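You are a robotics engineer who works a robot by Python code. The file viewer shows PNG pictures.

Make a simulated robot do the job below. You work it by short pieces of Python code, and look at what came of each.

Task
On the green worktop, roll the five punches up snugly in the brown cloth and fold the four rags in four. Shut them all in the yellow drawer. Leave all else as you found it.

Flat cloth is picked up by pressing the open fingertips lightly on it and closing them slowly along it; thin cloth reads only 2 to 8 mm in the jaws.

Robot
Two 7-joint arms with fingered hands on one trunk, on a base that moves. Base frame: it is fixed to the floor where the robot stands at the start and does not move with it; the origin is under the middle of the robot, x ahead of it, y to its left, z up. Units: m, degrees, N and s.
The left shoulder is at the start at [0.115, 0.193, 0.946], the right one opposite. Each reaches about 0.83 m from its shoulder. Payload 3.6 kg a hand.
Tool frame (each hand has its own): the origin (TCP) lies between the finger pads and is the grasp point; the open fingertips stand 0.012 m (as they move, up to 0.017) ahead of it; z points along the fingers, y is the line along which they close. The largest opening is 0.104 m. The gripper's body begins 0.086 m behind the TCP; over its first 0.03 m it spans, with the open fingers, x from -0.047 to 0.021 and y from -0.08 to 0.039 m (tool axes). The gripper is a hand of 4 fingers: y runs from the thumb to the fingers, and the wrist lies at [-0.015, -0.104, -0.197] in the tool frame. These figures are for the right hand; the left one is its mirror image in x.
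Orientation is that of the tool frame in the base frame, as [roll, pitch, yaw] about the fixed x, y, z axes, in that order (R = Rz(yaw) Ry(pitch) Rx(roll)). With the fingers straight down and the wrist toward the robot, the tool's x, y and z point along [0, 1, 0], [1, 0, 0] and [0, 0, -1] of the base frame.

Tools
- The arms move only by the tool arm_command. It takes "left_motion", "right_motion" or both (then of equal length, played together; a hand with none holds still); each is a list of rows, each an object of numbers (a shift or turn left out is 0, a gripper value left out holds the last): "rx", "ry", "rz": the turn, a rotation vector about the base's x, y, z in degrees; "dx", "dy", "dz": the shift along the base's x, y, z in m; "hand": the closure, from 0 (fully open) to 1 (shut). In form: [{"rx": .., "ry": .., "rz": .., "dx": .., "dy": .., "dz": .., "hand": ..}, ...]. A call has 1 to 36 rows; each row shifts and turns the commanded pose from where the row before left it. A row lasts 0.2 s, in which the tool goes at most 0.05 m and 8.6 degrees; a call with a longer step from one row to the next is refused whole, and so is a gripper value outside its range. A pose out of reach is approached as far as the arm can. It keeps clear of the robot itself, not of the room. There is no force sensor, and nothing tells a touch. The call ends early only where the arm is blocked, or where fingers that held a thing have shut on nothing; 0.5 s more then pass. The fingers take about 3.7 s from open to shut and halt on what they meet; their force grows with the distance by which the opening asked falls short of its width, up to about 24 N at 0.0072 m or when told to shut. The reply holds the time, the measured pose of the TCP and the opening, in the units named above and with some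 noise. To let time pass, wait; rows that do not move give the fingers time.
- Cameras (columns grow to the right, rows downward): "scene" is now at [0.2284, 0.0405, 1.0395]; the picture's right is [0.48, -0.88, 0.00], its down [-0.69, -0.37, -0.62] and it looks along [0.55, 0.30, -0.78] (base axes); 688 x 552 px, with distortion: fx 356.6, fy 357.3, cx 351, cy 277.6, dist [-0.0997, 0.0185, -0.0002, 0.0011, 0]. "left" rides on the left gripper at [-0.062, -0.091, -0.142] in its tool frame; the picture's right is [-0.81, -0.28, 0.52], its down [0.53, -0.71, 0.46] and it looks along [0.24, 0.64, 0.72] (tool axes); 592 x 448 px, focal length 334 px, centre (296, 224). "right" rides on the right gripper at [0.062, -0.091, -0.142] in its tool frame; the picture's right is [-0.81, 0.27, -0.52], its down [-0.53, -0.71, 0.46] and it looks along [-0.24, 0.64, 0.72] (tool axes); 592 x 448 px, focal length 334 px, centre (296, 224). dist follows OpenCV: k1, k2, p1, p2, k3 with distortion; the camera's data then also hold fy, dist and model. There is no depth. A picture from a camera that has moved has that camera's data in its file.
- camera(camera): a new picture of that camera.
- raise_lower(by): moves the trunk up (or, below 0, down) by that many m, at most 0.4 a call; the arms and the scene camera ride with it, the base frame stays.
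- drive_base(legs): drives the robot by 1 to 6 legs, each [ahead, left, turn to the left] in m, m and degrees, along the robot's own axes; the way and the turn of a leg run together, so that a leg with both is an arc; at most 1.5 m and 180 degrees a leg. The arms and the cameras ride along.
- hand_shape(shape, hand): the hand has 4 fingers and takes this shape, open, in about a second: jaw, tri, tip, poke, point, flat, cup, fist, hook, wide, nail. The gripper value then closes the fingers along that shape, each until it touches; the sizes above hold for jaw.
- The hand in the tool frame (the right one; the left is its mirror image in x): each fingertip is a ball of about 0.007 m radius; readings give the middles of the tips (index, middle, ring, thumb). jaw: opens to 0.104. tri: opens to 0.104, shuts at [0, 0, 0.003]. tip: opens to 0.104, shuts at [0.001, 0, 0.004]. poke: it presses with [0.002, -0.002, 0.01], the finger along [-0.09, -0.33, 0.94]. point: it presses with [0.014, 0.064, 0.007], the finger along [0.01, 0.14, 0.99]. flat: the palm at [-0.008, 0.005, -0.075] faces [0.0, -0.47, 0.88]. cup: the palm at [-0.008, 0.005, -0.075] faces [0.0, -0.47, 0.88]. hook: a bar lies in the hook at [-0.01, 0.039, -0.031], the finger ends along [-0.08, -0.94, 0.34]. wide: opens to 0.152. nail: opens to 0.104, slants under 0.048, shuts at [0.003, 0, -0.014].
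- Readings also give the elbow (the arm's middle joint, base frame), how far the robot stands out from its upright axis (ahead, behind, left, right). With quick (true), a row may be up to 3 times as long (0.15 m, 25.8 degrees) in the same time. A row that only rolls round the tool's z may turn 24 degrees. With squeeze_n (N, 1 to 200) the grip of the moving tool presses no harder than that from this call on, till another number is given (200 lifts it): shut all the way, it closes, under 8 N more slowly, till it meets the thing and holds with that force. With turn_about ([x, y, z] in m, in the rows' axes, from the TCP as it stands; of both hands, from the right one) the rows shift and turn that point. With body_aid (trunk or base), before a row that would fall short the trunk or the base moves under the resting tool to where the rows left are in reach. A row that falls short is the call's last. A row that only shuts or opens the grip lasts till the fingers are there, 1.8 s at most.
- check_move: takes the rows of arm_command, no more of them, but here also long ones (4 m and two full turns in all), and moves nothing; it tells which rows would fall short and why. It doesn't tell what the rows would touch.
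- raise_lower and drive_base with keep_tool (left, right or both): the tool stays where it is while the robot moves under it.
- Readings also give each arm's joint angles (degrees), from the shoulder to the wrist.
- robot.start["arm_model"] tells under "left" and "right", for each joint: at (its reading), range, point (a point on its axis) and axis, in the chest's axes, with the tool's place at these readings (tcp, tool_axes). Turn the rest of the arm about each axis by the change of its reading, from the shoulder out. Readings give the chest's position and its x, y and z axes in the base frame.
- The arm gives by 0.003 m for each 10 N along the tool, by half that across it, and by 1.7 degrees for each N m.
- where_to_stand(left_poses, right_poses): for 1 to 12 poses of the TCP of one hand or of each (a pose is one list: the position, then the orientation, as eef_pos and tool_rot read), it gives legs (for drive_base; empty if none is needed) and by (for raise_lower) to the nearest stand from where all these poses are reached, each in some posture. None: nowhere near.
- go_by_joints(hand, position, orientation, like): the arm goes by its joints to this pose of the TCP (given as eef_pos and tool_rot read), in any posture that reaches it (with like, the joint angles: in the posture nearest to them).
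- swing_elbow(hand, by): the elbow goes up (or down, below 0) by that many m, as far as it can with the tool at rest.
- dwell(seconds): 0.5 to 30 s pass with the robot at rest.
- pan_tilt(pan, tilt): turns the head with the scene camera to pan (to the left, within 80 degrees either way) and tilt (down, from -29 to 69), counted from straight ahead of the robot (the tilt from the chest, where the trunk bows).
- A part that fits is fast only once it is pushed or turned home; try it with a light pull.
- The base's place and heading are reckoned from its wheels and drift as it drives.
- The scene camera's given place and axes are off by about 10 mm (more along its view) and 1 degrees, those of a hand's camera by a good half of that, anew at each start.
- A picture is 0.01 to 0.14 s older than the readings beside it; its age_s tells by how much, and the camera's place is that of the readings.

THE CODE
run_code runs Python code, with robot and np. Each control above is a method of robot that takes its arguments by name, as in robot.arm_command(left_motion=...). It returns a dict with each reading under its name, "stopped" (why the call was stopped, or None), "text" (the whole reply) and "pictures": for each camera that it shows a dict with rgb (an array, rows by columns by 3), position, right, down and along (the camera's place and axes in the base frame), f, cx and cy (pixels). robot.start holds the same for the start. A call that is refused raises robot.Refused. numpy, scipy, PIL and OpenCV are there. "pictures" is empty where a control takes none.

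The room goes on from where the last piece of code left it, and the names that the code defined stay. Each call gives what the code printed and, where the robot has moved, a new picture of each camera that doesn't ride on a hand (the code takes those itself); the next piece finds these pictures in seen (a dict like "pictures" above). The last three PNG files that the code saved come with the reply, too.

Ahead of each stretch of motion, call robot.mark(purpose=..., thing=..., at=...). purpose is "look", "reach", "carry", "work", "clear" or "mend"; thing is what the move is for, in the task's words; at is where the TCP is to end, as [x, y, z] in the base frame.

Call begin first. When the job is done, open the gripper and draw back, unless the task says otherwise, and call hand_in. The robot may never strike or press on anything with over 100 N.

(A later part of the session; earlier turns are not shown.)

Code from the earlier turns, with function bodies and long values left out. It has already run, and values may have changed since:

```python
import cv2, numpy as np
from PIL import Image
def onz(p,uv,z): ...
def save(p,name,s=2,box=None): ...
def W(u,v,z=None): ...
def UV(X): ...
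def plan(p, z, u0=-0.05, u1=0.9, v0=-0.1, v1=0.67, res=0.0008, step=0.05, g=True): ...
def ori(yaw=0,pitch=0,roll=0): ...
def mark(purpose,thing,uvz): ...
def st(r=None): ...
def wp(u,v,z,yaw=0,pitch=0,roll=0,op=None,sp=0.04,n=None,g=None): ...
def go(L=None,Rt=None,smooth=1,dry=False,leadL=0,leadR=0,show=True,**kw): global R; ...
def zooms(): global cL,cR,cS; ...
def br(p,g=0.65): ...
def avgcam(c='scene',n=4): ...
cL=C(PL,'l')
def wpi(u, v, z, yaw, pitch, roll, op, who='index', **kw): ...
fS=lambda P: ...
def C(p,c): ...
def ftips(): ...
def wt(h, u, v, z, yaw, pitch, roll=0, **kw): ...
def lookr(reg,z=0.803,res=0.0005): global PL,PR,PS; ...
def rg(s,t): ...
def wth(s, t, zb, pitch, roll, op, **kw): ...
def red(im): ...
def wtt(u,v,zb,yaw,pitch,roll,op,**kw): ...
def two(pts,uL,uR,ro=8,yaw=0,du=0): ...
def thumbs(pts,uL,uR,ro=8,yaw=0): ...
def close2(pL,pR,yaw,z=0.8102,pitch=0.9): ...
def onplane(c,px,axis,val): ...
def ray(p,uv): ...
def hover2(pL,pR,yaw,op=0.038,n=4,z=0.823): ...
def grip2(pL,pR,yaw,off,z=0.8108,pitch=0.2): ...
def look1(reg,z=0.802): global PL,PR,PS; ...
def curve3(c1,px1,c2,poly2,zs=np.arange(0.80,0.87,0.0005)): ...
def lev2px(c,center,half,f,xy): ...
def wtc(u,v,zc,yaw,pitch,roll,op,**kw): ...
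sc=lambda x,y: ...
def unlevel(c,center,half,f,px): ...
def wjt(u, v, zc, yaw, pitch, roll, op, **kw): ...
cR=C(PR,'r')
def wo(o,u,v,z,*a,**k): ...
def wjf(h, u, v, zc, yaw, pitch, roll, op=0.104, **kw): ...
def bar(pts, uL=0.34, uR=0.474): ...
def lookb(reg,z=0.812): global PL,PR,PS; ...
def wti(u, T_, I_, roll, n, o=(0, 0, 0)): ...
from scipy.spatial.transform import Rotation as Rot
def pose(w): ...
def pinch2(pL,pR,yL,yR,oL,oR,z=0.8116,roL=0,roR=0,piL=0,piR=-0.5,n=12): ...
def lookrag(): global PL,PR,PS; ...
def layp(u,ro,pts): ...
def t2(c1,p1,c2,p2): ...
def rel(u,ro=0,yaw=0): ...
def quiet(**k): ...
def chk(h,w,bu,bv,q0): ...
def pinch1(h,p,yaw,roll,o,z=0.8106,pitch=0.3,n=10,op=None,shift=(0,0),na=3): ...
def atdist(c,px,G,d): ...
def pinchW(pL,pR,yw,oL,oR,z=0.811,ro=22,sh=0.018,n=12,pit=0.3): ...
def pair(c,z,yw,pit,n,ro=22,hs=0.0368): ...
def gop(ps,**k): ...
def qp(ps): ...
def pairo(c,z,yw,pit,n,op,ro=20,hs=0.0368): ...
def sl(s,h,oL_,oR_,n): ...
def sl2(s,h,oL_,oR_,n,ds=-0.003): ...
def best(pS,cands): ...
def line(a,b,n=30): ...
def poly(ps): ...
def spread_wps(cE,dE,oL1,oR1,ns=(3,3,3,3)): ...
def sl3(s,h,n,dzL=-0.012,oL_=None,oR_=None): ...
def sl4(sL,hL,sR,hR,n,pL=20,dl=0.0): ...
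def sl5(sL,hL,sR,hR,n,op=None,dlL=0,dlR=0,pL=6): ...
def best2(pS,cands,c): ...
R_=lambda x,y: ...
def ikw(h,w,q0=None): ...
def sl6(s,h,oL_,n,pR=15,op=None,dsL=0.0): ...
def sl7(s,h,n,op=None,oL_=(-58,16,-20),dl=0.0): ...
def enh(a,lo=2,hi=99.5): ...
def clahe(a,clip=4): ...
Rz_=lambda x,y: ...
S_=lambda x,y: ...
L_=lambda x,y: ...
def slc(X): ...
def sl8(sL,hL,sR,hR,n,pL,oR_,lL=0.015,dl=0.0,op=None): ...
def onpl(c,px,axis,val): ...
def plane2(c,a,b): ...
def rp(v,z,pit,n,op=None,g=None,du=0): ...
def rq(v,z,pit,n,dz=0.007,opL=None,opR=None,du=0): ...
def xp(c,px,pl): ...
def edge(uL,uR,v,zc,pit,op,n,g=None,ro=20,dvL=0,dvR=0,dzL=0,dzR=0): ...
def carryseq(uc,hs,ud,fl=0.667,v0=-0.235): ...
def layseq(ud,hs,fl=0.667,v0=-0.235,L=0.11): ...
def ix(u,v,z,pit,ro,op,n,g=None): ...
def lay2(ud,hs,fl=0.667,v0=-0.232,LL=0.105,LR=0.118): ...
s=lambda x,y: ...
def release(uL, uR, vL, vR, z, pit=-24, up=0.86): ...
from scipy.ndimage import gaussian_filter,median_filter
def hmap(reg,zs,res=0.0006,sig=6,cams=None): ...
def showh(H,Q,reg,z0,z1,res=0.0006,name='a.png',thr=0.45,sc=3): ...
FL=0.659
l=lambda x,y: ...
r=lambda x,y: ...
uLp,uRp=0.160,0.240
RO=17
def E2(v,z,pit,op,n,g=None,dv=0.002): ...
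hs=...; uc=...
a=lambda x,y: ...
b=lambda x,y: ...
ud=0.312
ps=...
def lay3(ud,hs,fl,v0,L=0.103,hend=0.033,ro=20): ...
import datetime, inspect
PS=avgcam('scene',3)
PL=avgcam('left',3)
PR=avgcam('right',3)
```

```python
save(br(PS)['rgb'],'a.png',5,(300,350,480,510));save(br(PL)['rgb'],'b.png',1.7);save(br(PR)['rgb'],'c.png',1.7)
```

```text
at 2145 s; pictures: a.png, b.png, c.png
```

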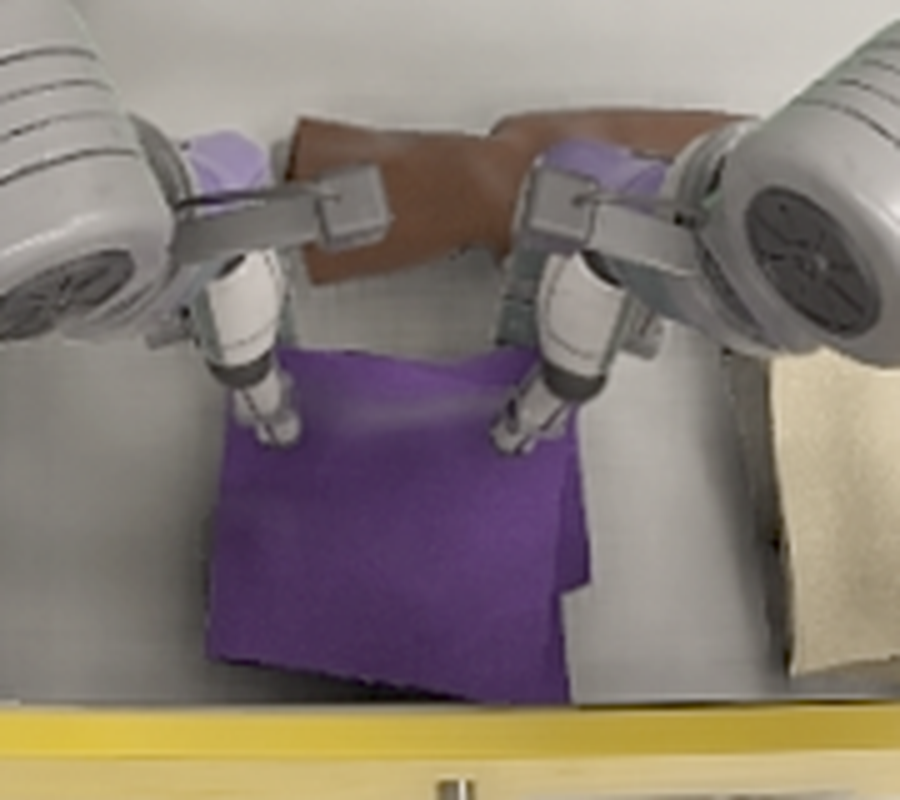

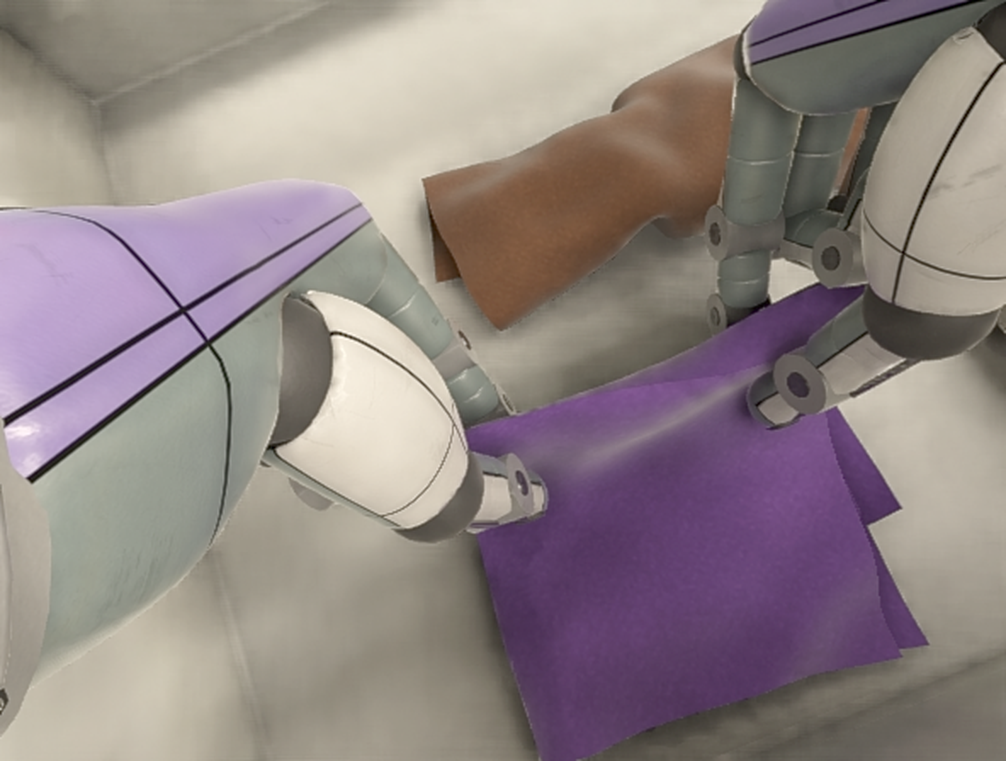

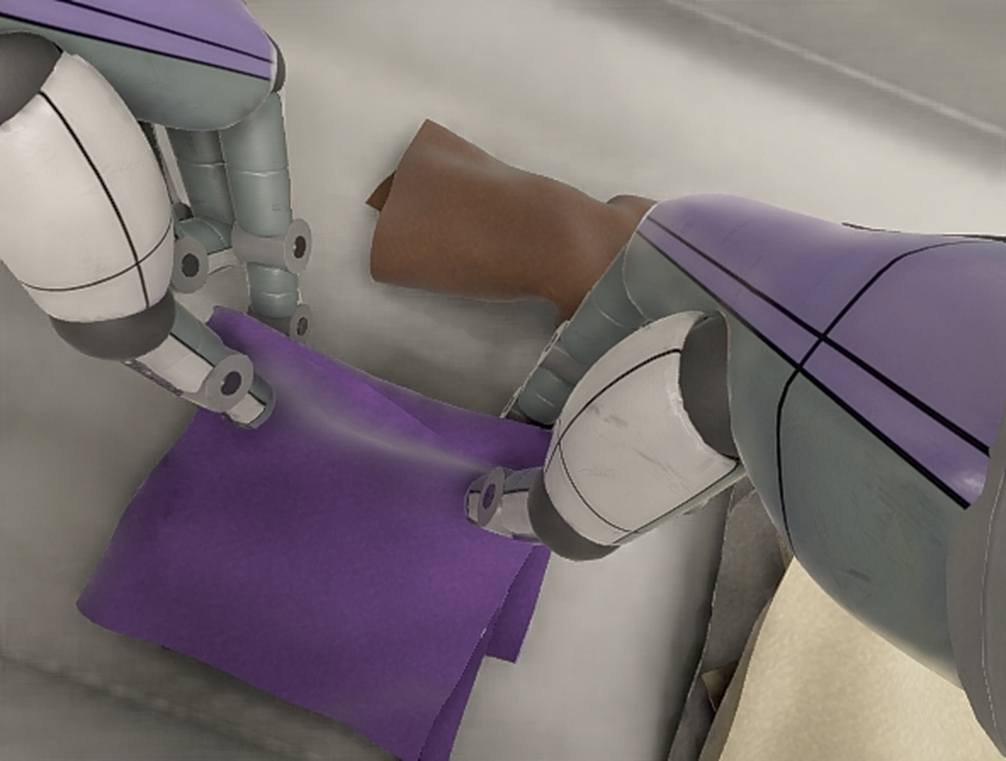

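```python
def release(uL,uR,vL,vR,z,pit=-24,ro=20):
    o=[]
    for dv,dz,op,p,n in [(0.003,-0.006,None,pit-2,2),(0.005,-0.006,0.026,pit-2,6),(0.016,0.004,0.032,pit,2),(0.026,0.026,0.034,pit+4,2),(0.02,0.07,0.036,pit+14,2)]:
        ws=[]
        for u,v,r_ in ((uL,vL,ro),(uR,vR,-ro)):
            w=wpi(u,v+dv,z+dz,0,p,r_,0.002 if op is None else op,n=n)
            if op is None: w['g']=1
            ws.append(w)
        o.append(tuple(ws))
    return o
ps=release(0.274,0.350,-0.1443,-0.1453,0.683,pit=-26,ro=17)
print(qp(ps))
mark('clear','purple rag',(0.27,-0.135,0.755))
gop(ps,smooth=0,squeeze_n=7)
lookr((0.22,0.42,-0.26,-0.08),z=0.67)
```

```text
(True, 'rows 14 in reach\n')
left uvz [ 0.2721 -0.1485  0.7611] ypr [  0.1 -12.   16.8] open 0.0377 tip q [ 52.  29. -77. 107.  15. -67.  85.] elb [-0.07 -0.31  1.  ]
right uvz [ 0.3513 -0.1487  0.7618] ypr [ -0.2 -12.  -17.1] open 0.0357 tip q [ 24.  37. -39. 114.  21. -63.  55.] elb [ 0.62 -0.43  0.98]
t 2148.6 base [ 0.2531 -0.5146] 0.5 chest [ 0.2532 -0.4848  1.2487]
 err left [-0.9 -0.4 -0.4] tips z [0.7456 0.7962 0.8002 0.7566]
 err right [0.3 0.3 0.3] tips z [0.7457 0.7978 0.8004 0.7577]
at 2149 s; pictures: scene, a.png, b.png, c.png
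```

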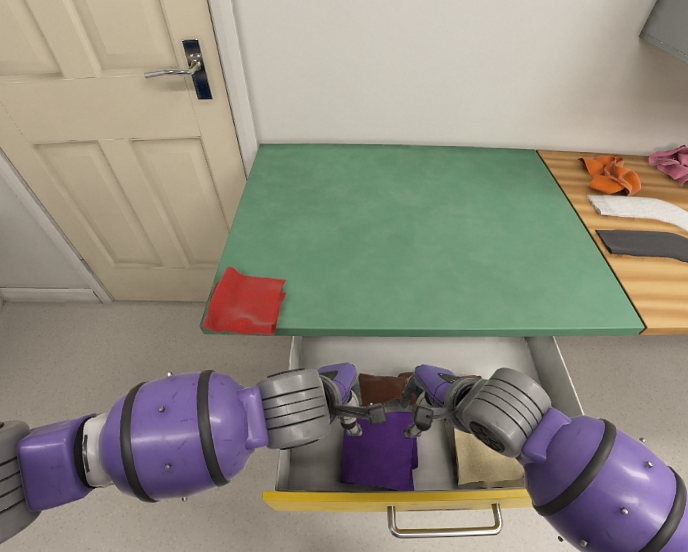

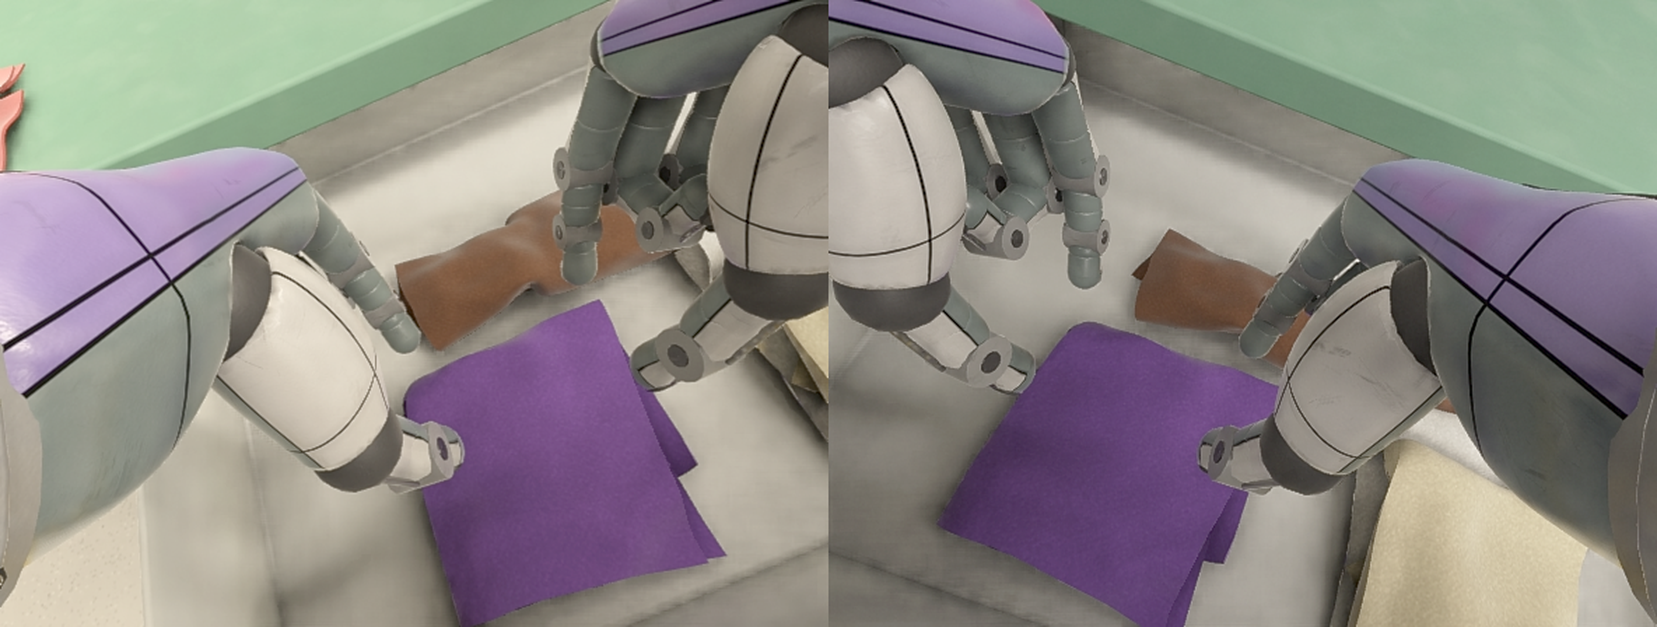

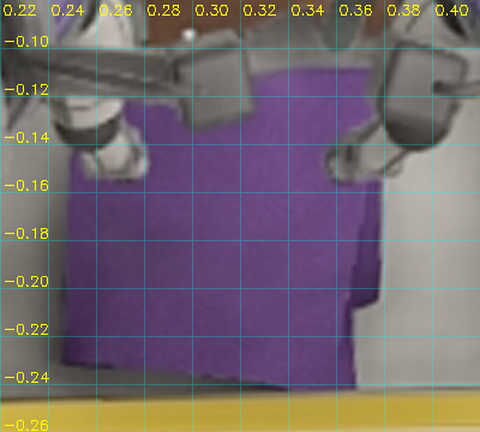

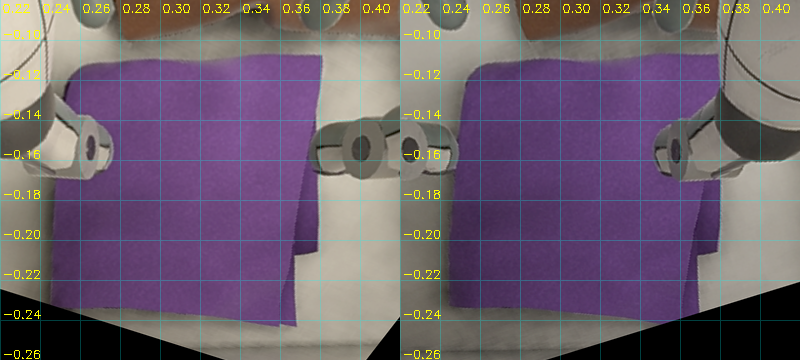

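```python
PL=avgcam('left',8);PR=avgcam('right',8);zooms()
reg=(0.23,0.40,-0.255,-0.09)
H,Q=hmap(reg,np.arange(0.654,0.70,0.0007),sig=7)
showh(H,Q,reg,0.655,0.69,name='a.png',thr=0.3)
im=np.hstack([plan(c,0.666,*reg,res=0.00025,g=False) for c in (cL,cR)])
g=im.astype(np.float32)[:,:,[0,2]].mean(2)
lo,hi=np.percentile(g[200:500,150:450],[0.5,99.5])
g=np.clip((gaussian_filter(g,2)-lo+12)/(hi-lo+24),0,1)*255
Image.fromarray(g.astype(np.uint8)).save('b.png')
save(br(PL,0.55),'c.png',5,(270,190,540,448))
```

```text
at 2149 s; pictures: a.png, b.png, c.png
```

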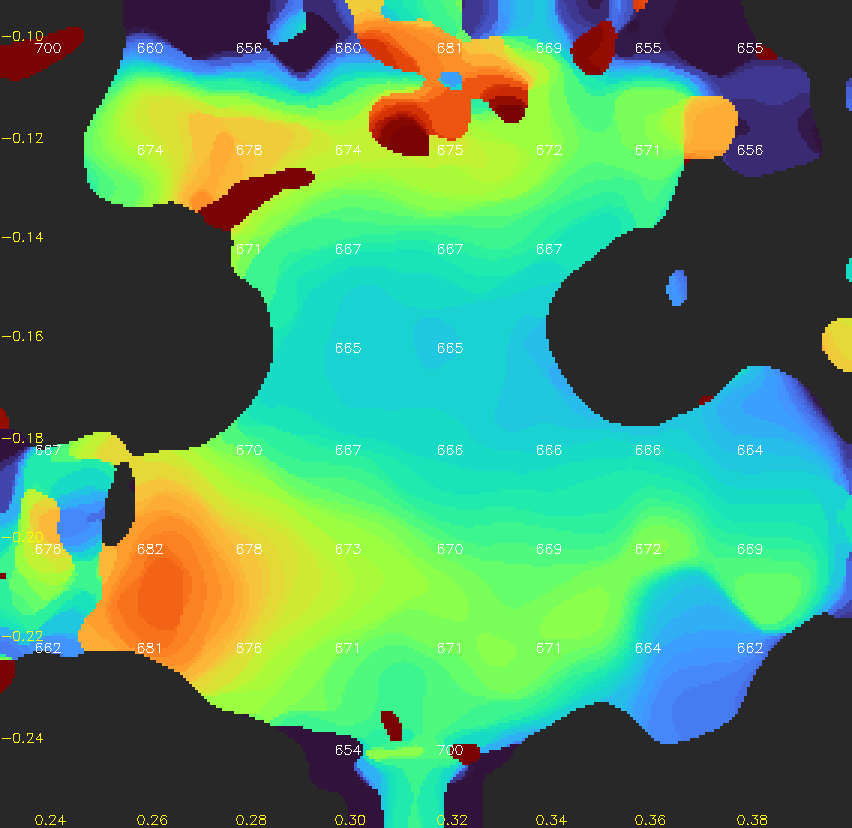

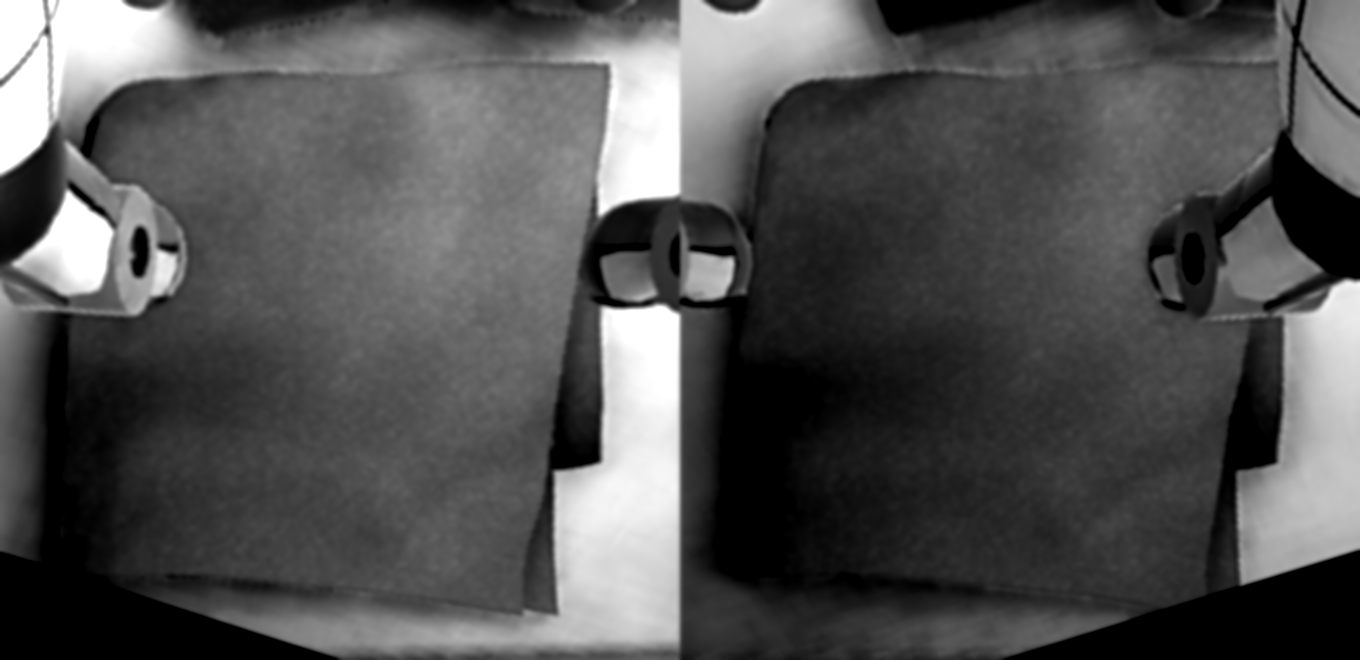

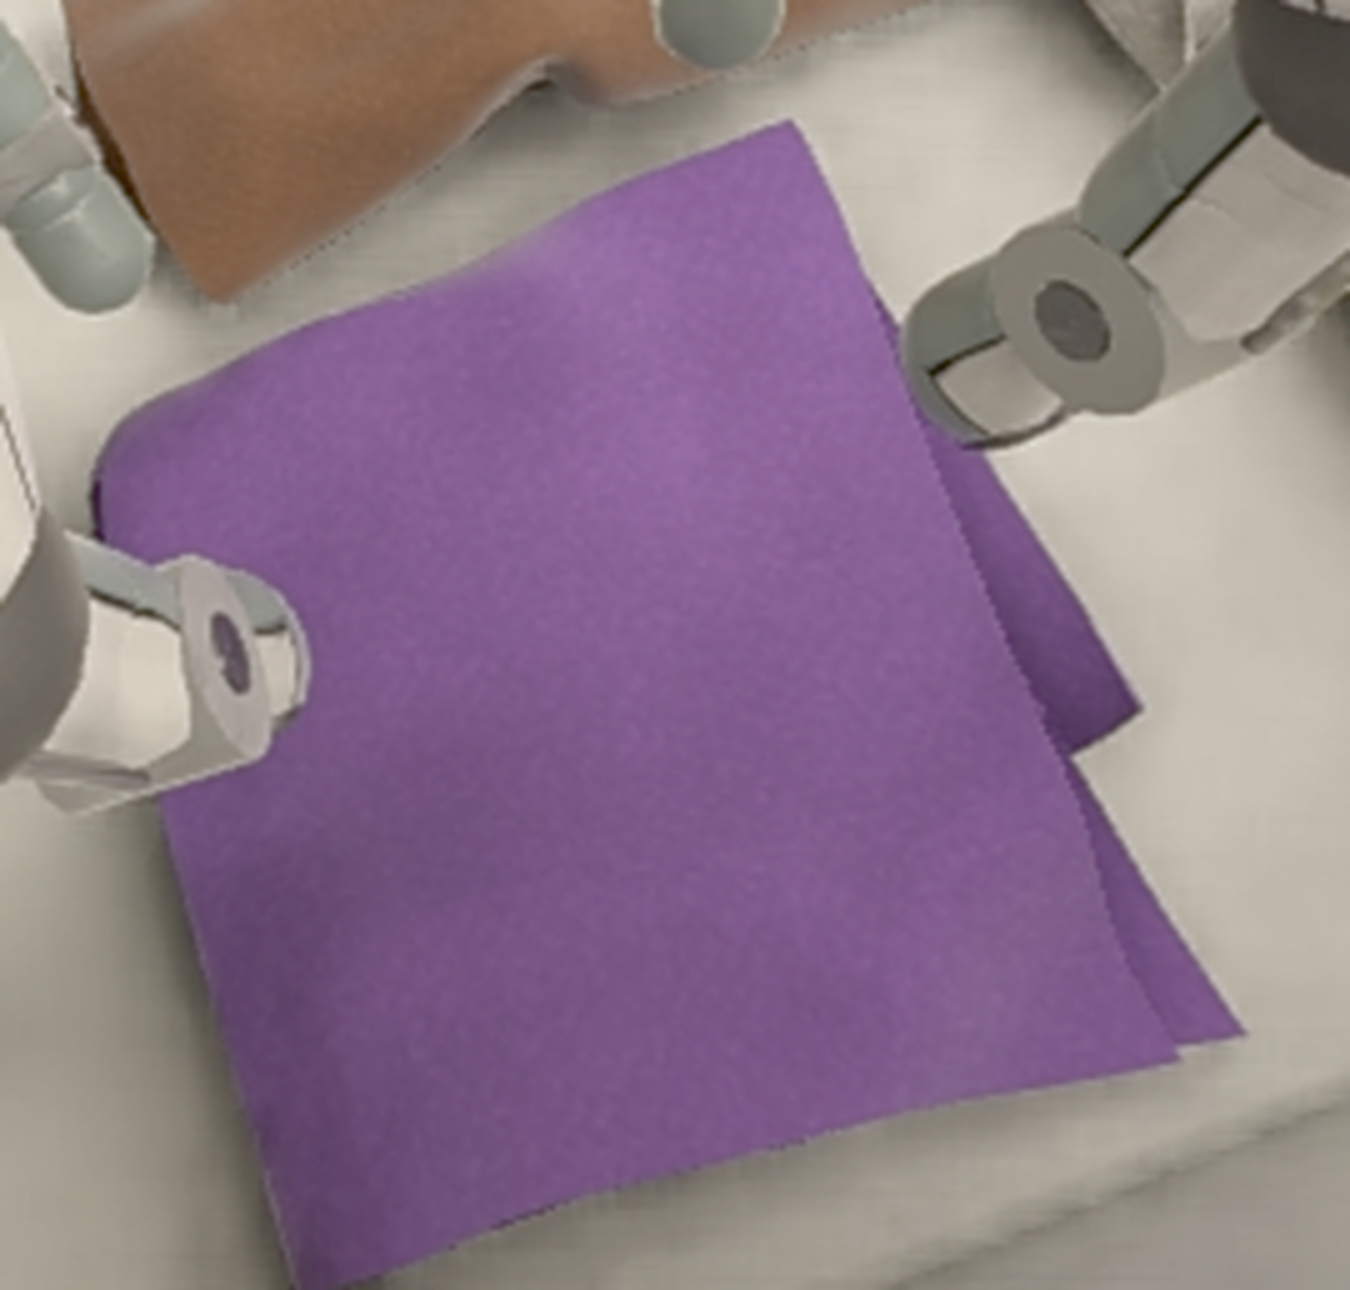

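```python
p0=robot.start['pictures']
print(p0.keys())
save(p0['scene'],'a.png',2)
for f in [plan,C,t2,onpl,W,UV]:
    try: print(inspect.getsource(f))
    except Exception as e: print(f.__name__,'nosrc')
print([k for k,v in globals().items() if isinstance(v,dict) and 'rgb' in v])
import os;print(os.listdir('.'))
```

```text
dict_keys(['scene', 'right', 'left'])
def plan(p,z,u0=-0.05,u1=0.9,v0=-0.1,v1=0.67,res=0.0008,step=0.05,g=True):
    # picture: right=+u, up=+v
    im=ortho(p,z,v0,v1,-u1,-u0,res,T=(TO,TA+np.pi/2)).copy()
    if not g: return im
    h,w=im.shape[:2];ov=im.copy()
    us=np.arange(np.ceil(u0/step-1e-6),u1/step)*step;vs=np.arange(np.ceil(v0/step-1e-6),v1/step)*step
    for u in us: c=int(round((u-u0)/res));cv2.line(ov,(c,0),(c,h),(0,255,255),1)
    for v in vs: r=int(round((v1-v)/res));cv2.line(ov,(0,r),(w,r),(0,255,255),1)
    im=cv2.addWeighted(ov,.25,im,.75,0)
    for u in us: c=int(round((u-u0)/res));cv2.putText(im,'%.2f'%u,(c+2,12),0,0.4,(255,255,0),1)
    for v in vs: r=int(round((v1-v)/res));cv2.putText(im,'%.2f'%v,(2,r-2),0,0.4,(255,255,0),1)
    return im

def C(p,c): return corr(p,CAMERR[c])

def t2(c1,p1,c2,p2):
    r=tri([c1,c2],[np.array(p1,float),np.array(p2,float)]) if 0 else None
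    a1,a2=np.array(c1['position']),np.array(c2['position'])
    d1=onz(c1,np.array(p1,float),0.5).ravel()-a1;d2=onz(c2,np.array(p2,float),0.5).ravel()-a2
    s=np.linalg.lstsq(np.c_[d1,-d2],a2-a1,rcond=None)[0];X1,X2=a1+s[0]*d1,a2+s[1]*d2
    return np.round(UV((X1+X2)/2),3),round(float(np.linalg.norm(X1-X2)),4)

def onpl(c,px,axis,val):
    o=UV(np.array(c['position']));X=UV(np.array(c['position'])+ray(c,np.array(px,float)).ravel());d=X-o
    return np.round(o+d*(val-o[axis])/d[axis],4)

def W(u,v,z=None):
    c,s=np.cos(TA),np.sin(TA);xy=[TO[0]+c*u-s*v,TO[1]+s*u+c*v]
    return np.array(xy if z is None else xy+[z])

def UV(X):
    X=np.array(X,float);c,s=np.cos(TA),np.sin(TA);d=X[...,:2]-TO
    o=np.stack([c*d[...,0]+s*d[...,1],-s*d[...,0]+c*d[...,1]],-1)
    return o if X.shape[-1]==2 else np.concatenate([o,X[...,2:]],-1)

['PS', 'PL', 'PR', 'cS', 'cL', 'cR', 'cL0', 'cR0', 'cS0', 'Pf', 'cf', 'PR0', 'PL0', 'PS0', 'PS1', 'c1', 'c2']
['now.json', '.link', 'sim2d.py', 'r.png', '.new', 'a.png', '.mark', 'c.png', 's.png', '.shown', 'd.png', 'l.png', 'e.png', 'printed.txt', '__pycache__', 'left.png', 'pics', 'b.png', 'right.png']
at 2149 s; pictures: a.png
```

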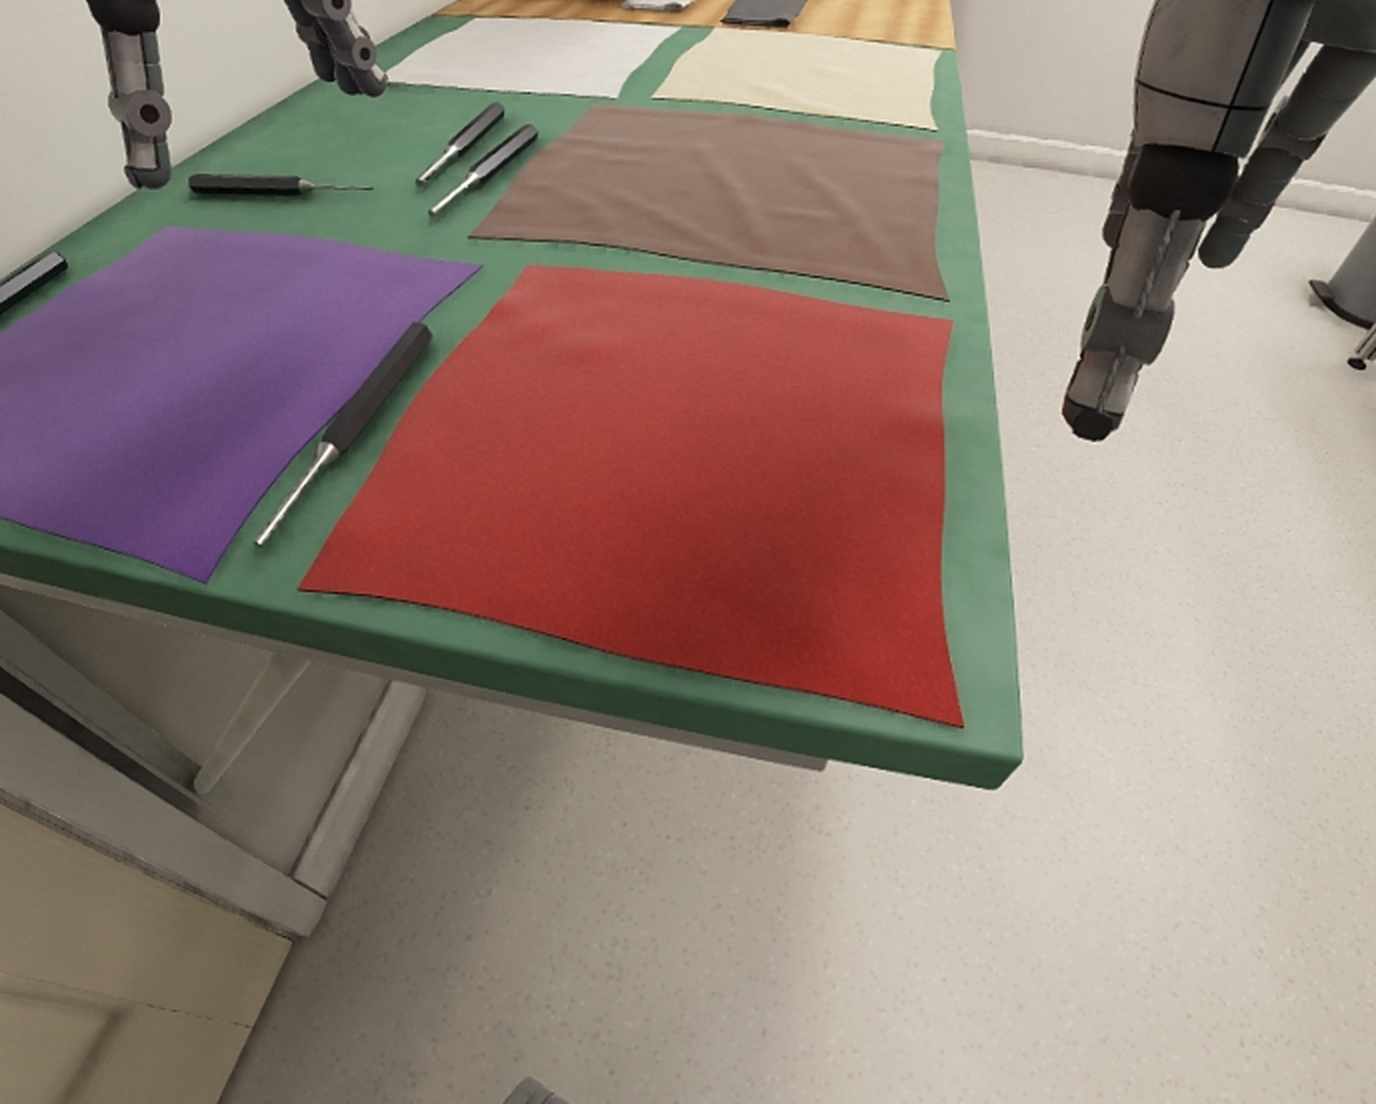

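```python
c=C(p0['scene'],'s')
def pt(px): return onz(c,np.array(px,float)/2,0.802).ravel()[:2]
red=[pt(p) for p in [(300,589),(527,265),(952,320),(963,726)]]
print([round(float(np.linalg.norm(red[i]-red[(i+1)%4])),3) for i in range(4)])
pu=[pt(p) for p in [(207,582),(483,265),(168,227)]]
print([round(float(np.linalg.norm(pu[i]-pu[i+1])),3) for i in range(2)])
# corners now
for a in [(792,120),(1140,708),(1245,1035),(1178,1060)]:
    px=(270+a[0]/5,190+a[1]/5);print(px,[onpl(cL,px,2,z)[:2] for z in (0.661,0.672)])
save(br(PR,0.55),'c.png',6,(40,210,330,448))
```

```text
[0.248, 0.252, 0.249, 0.251]
[0.249, 0.251]
(428.4, 214.0) [array([ 0.3843, -0.1047]), array([ 0.3802, -0.109 ])]
(498.0, 331.6) [array([ 0.3818, -0.2054]), array([ 0.3777, -0.2055])]
(519.0, 397.0) [array([ 0.3709, -0.2446]), array([ 0.3673, -0.2431])]
(505.6, 402.0) [array([ 0.3618, -0.2445]), array([ 0.3586, -0.2431])]
at 2149 s; pictures: c.png
```

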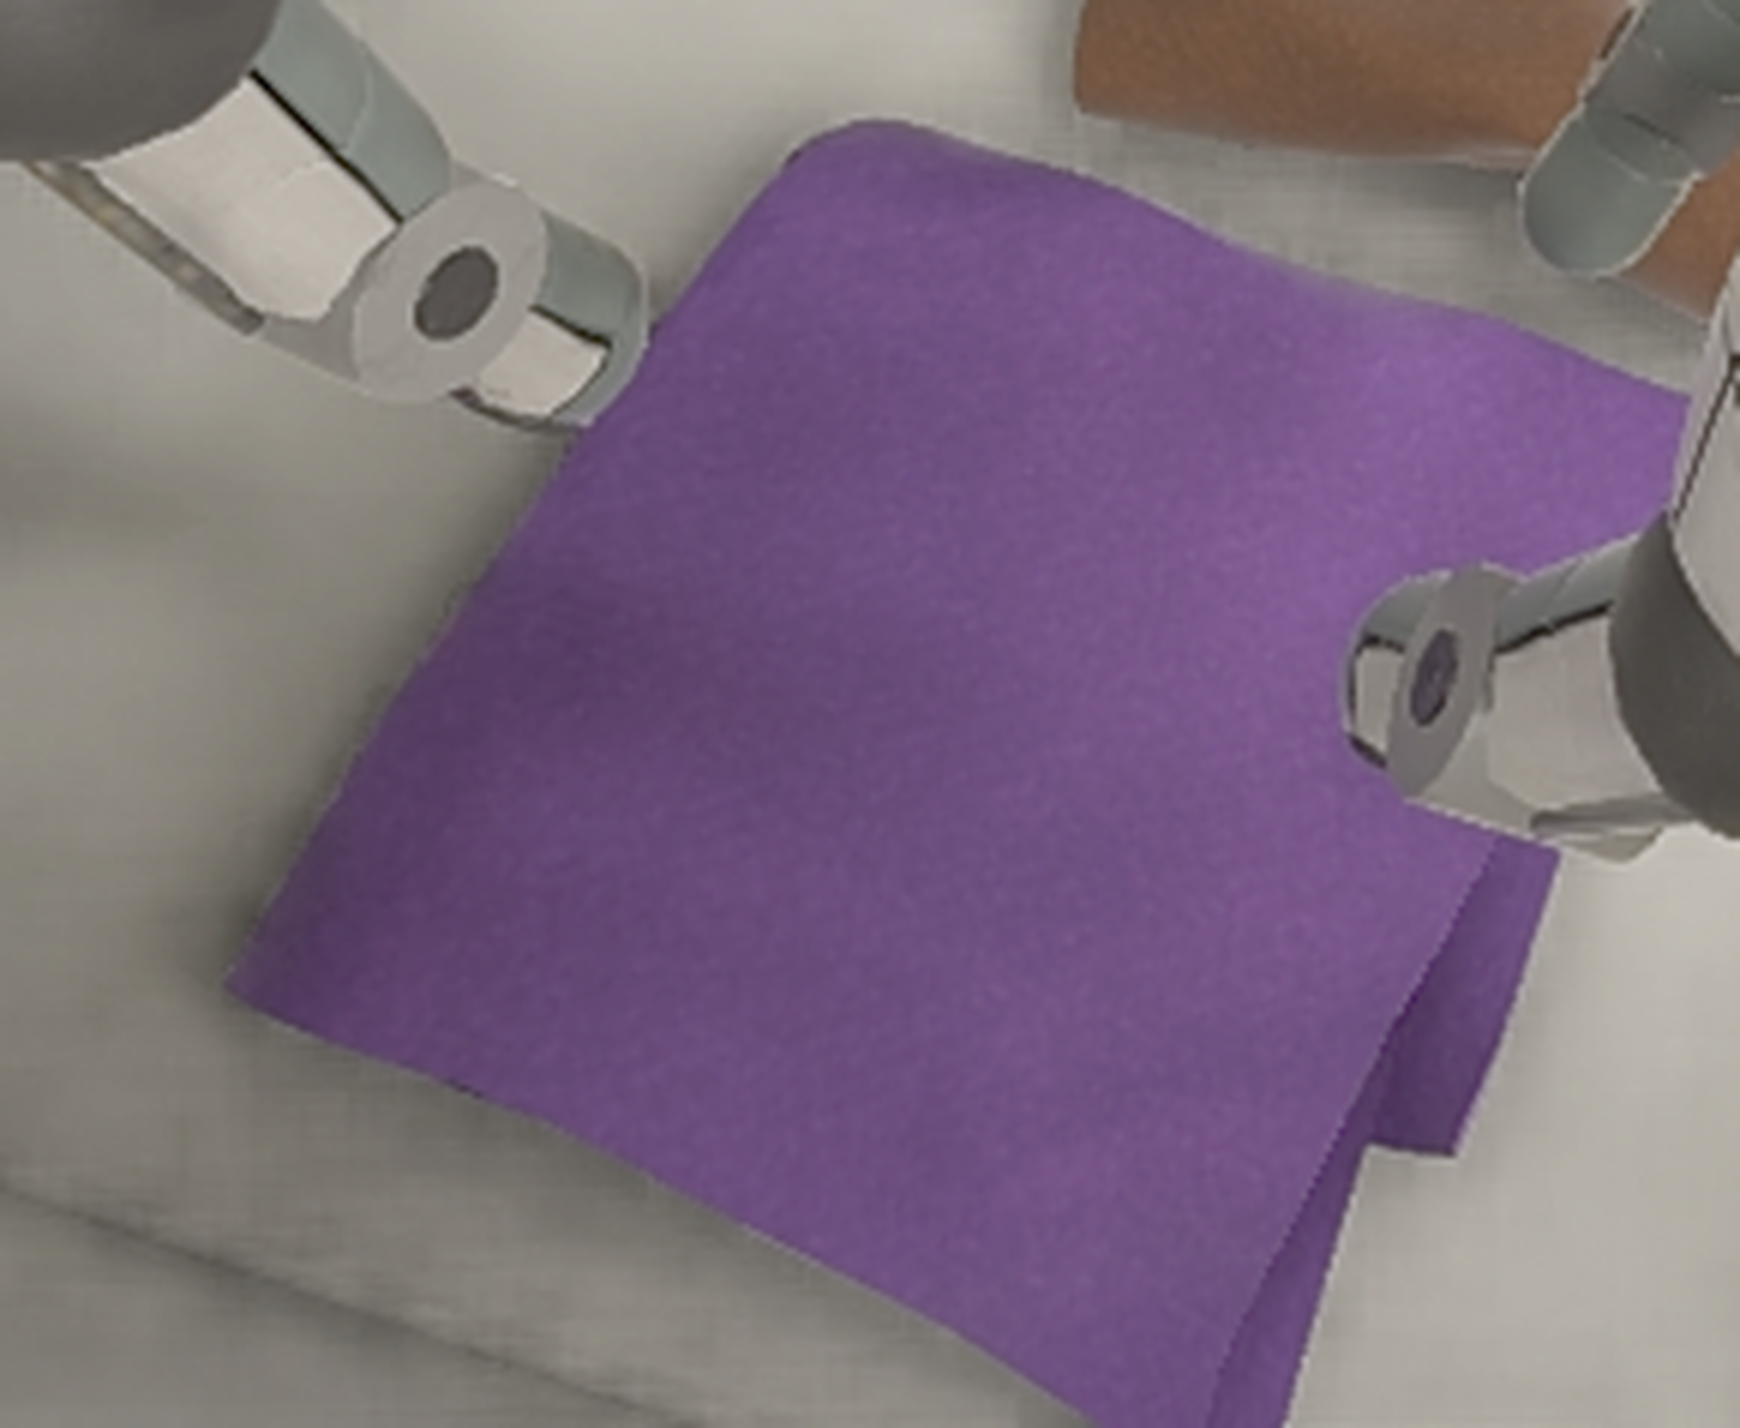

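```python
def two(th,ix,roll,n):
    # waypoint from the middles of thumb and forefinger tips (u,v,z), shape tip
    th,ix=np.array(th,float),np.array(ix,float);d=ix-th;s=np.linalg.norm(d)
    a=W(*th);b=W(*ix);y=(b-a)/s
    yaw=np.degrees(np.arctan2(-d[0],d[1]));pit=np.degrees(np.arcsin(d[2]/s))
    R0=ori(yaw,pit,roll)
    ax=np.cross(R0[:,1],y);R1=Rot.from_rotvec(ax).as_matrix()@R0
    op=s-0.014
    return dict(p=(a+b)/2-R1@np.array([0,0,0.0035]),R=R1,g=float(1-op/0.104),sp=0.04,n=n),round(yaw,1),round(pit,1),round(float(np.degrees(np.linalg.norm(ax))),1),round(op,4)
A=two((0.376,-0.190,0.690),(0.356,-0.153,0.692),-15,5);print(A[1:])
B=two((0.376,-0.190,0.667),(0.356,-0.153,0.669),-15,3);print(B[1:])
Cc=two((0.376,-0.190,0.667),(0.358,-0.128,0.669),-15,6);print(Cc[1:])
print(quiet(Rt=[A[0],B[0],Cc[0]]))
```

```text
(np.float64(28.4), np.float64(2.7), 0.0, np.float64(0.0281))
(np.float64(28.4), np.float64(2.7), 0.0, np.float64(0.0281))
(np.float64(16.2), np.float64(1.8), 0.0, np.float64(0.0506))
(True, 'rows 14 in reach\n')
at 2149 s; pictures: scene
```

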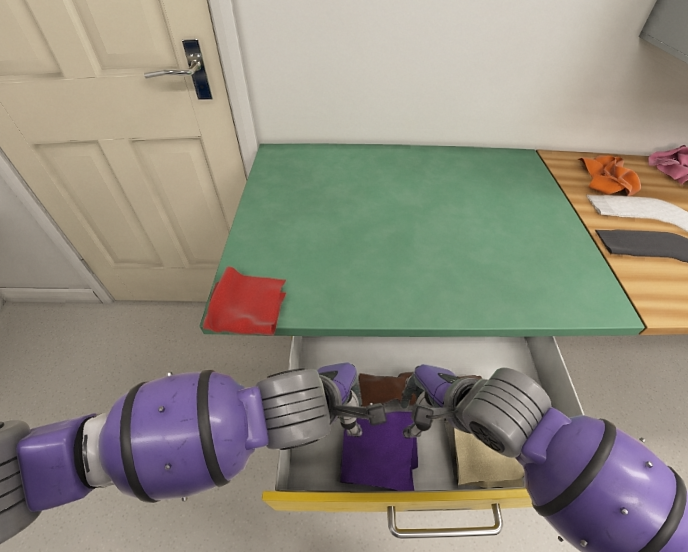

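```python
def body(w,pts=None):
    pts=pts or {'b1':[0.021,-0.08,-0.086],'b2':[-0.047,-0.08,-0.086],'b3':[0.021,-0.08,-0.116],'b4':[-0.047,-0.08,-0.116],'cam':[0.062,-0.091,-0.142],'wrist':[-0.015,-0.104,-0.197]}
    return {k:np.round(UV(w['p']+w['R']@np.array(x)),3).tolist() for k,x in pts.items()}
for w in (B[0],Cc[0]): print(body(w))
B2=two((0.376,-0.188,0.667),(0.356,-0.151,0.668),-22,3);C2=two((0.376,-0.188,0.667),(0.358,-0.126,0.668),-22,6)
for w in (B2[0],C2[0]): print(body(w))
print(quiet(Rt=[two((0.376,-0.188,0.69),(0.356,-0.151,0.691),-22,5)[0],B2[0],C2[0]]))
```

```text
{'b1': [0.409, -0.244, 0.756], 'b2': [0.466, -0.212, 0.738], 'b3': [0.416, -0.242, 0.785], 'b4': [0.473, -0.21, 0.767], 'cam': [0.393, -0.269, 0.82], 'wrist': [0.478, -0.239, 0.853]}
{'b1': [0.393, -0.238, 0.757], 'b2': [0.456, -0.219, 0.74], 'b3': [0.401, -0.236, 0.786], 'b4': [0.463, -0.218, 0.769], 'cam': [0.372, -0.257, 0.822], 'wrist': [0.461, -0.246, 0.854]}
{'b1': [0.417, -0.235, 0.756], 'b2': [0.473, -0.205, 0.731], 'b3': [0.428, -0.23, 0.784], 'b4': [0.483, -0.2, 0.759], 'cam': [0.408, -0.254, 0.823], 'wrist': [0.496, -0.222, 0.845]}
{'b1': [0.403, -0.231, 0.757], 'b2': [0.464, -0.213, 0.732], 'b3': [0.414, -0.229, 0.785], 'b4': [0.475, -0.211, 0.759], 'cam': [0.39, -0.248, 0.824], 'wrist': [0.482, -0.235, 0.846]}
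(True, 'rows 14 in reach\n')
at 2149 s; pictures: scene
```

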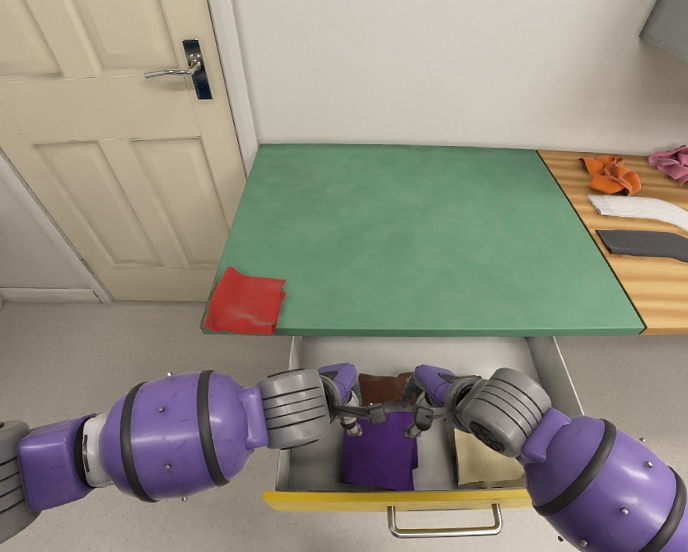

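```python
mark('reach','purple rag',(0.366,-0.17,0.685))
w0=two((0.370,-0.180,0.725),(0.357,-0.138,0.722),-20,2)[0]
w1=two((0.376,-0.188,0.682),(0.356,-0.151,0.683),-22,3)[0]
go(Rt=[w0,w1]);ftips()
lookr((0.30,0.42,-0.26,-0.09),z=0.668,res=0.0003)
```

```text
Traceback (most recent call last):
  File "code715", line 4, in <module>
    go(Rt=[w0,w1]);ftips()
    ~~^^^^^^^^^^^^
  File "code14", line 48, in go
    R=robot.arm_command(**{h+'_motion':RW[h][i:i+36] for h in S},**kw)
Refused: row 1 steps farther than a row can; nothing moved
at 2149 s; pictures: scene
```

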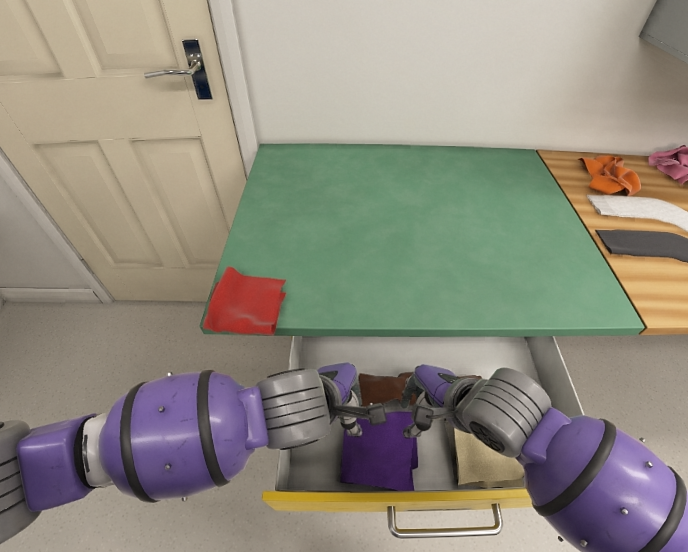

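```python
w0['n']=3
go(Rt=[w0,w1]);ftips()
lookr((0.30,0.42,-0.26,-0.09),z=0.668,res=0.0003)
```

```text
left uvz [ 0.2724 -0.1482  0.7609] ypr [  0.1 -12.1  16.8] open 0.0377 tip q [ 52.  29. -77. 107.  15. -67.  85.] elb [-0.07 -0.31  1.  ]
right uvz [ 0.3671 -0.1693  0.6857] ypr [ 28.3   1.3 -22.3] open 0.0275 tip q [ 34.  48. -62.  93.  54. -18.  13.] elb [ 0.66 -0.4   1.02]
t 2150.3 base [ 0.2531 -0.5146] 0.5 chest [ 0.2532 -0.4848  1.2488]
 err right [-0.  -0.3 -0. ] tips z [0.6754 0.7196 0.7199 0.6754]
left [[0.273, -0.1245, 0.7524], [0.2506, -0.1432, 0.803], [0.2324, -0.146, 0.8069], [0.273, -0.1739, 0.7635]]
right [[0.3549, -0.1519, 0.6824], [0.3919, -0.1614, 0.7266], [0.409, -0.1554, 0.7269], [0.3763, -0.1891, 0.6824]]
at 2150 s; pictures: scene, a.png, b.png, c.png
```

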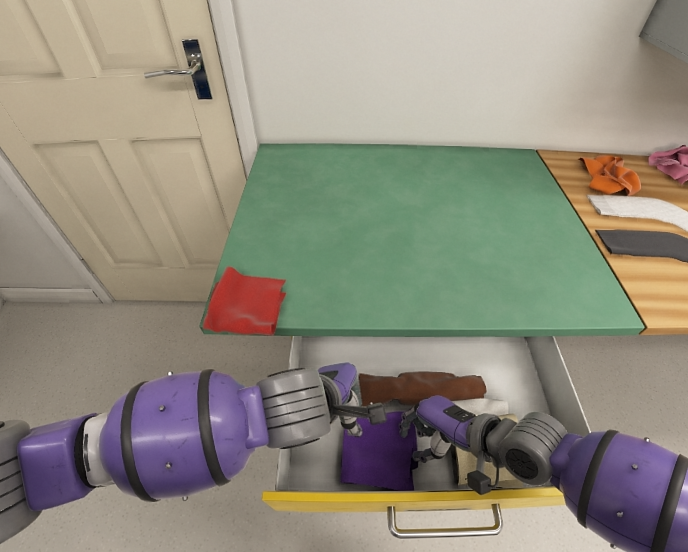

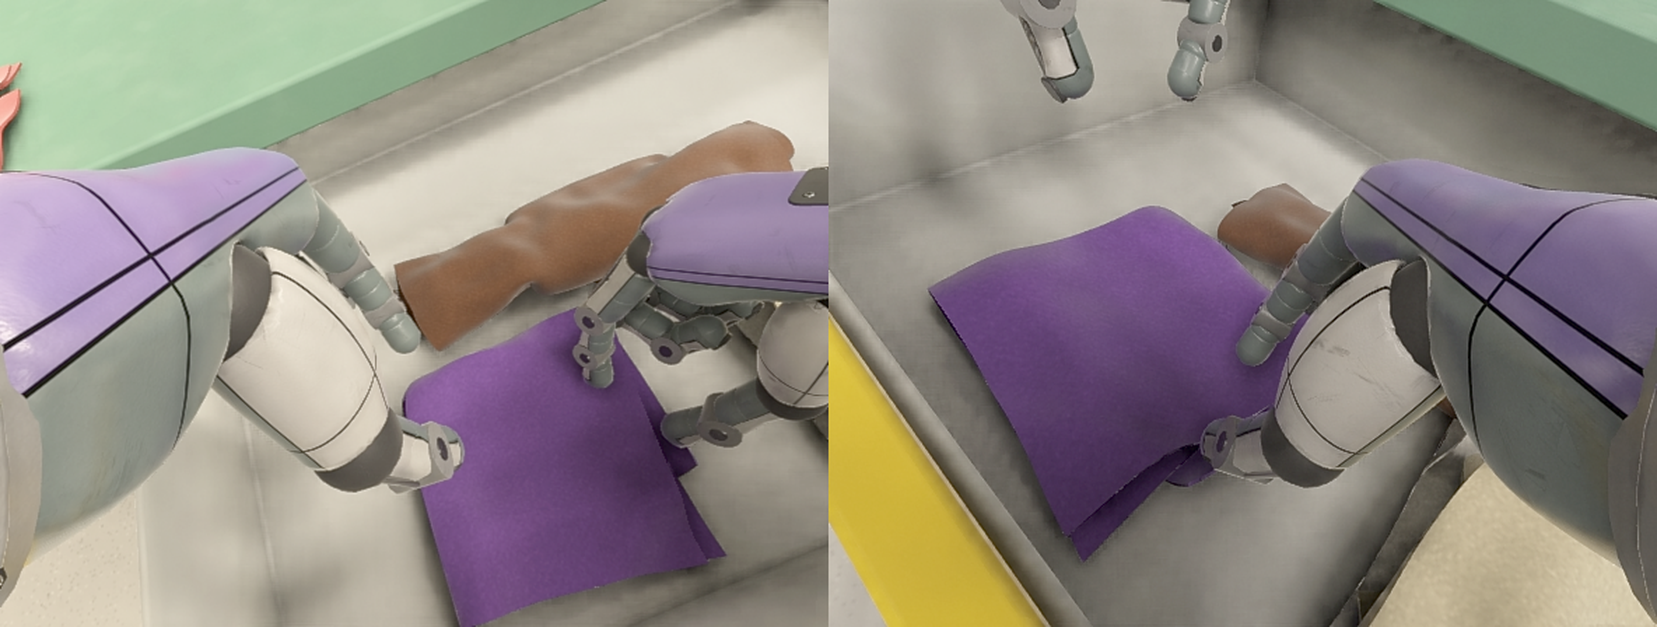

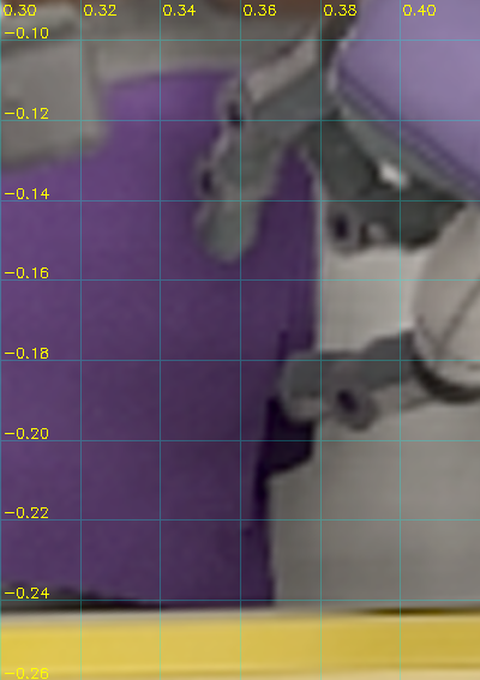

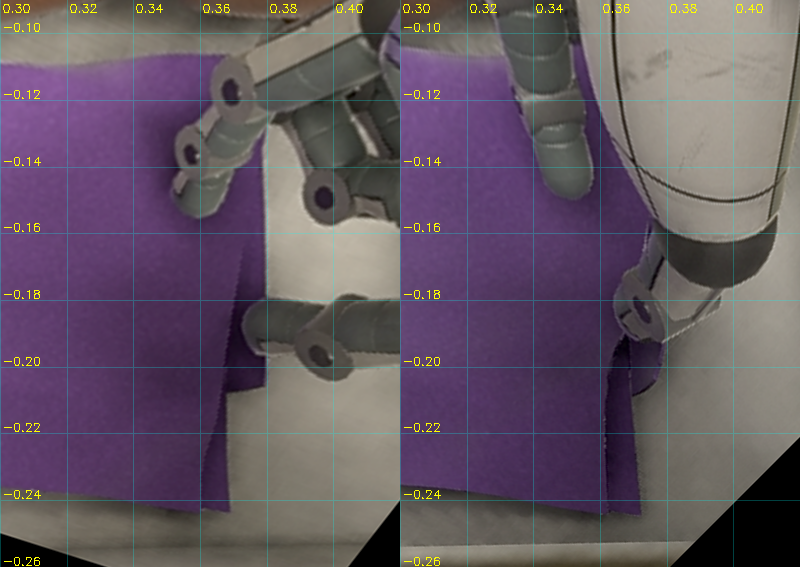

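```python
PR=avgcam('right',8);PL=avgcam('left',6);zooms()
save(br(PR,0.45),'a.png',8,(150,280,310,410))
save(br(PL,0.5),'b.png',8,(430,260,560,420))
```

```text
at 2150 s; pictures: a.png, b.png
```

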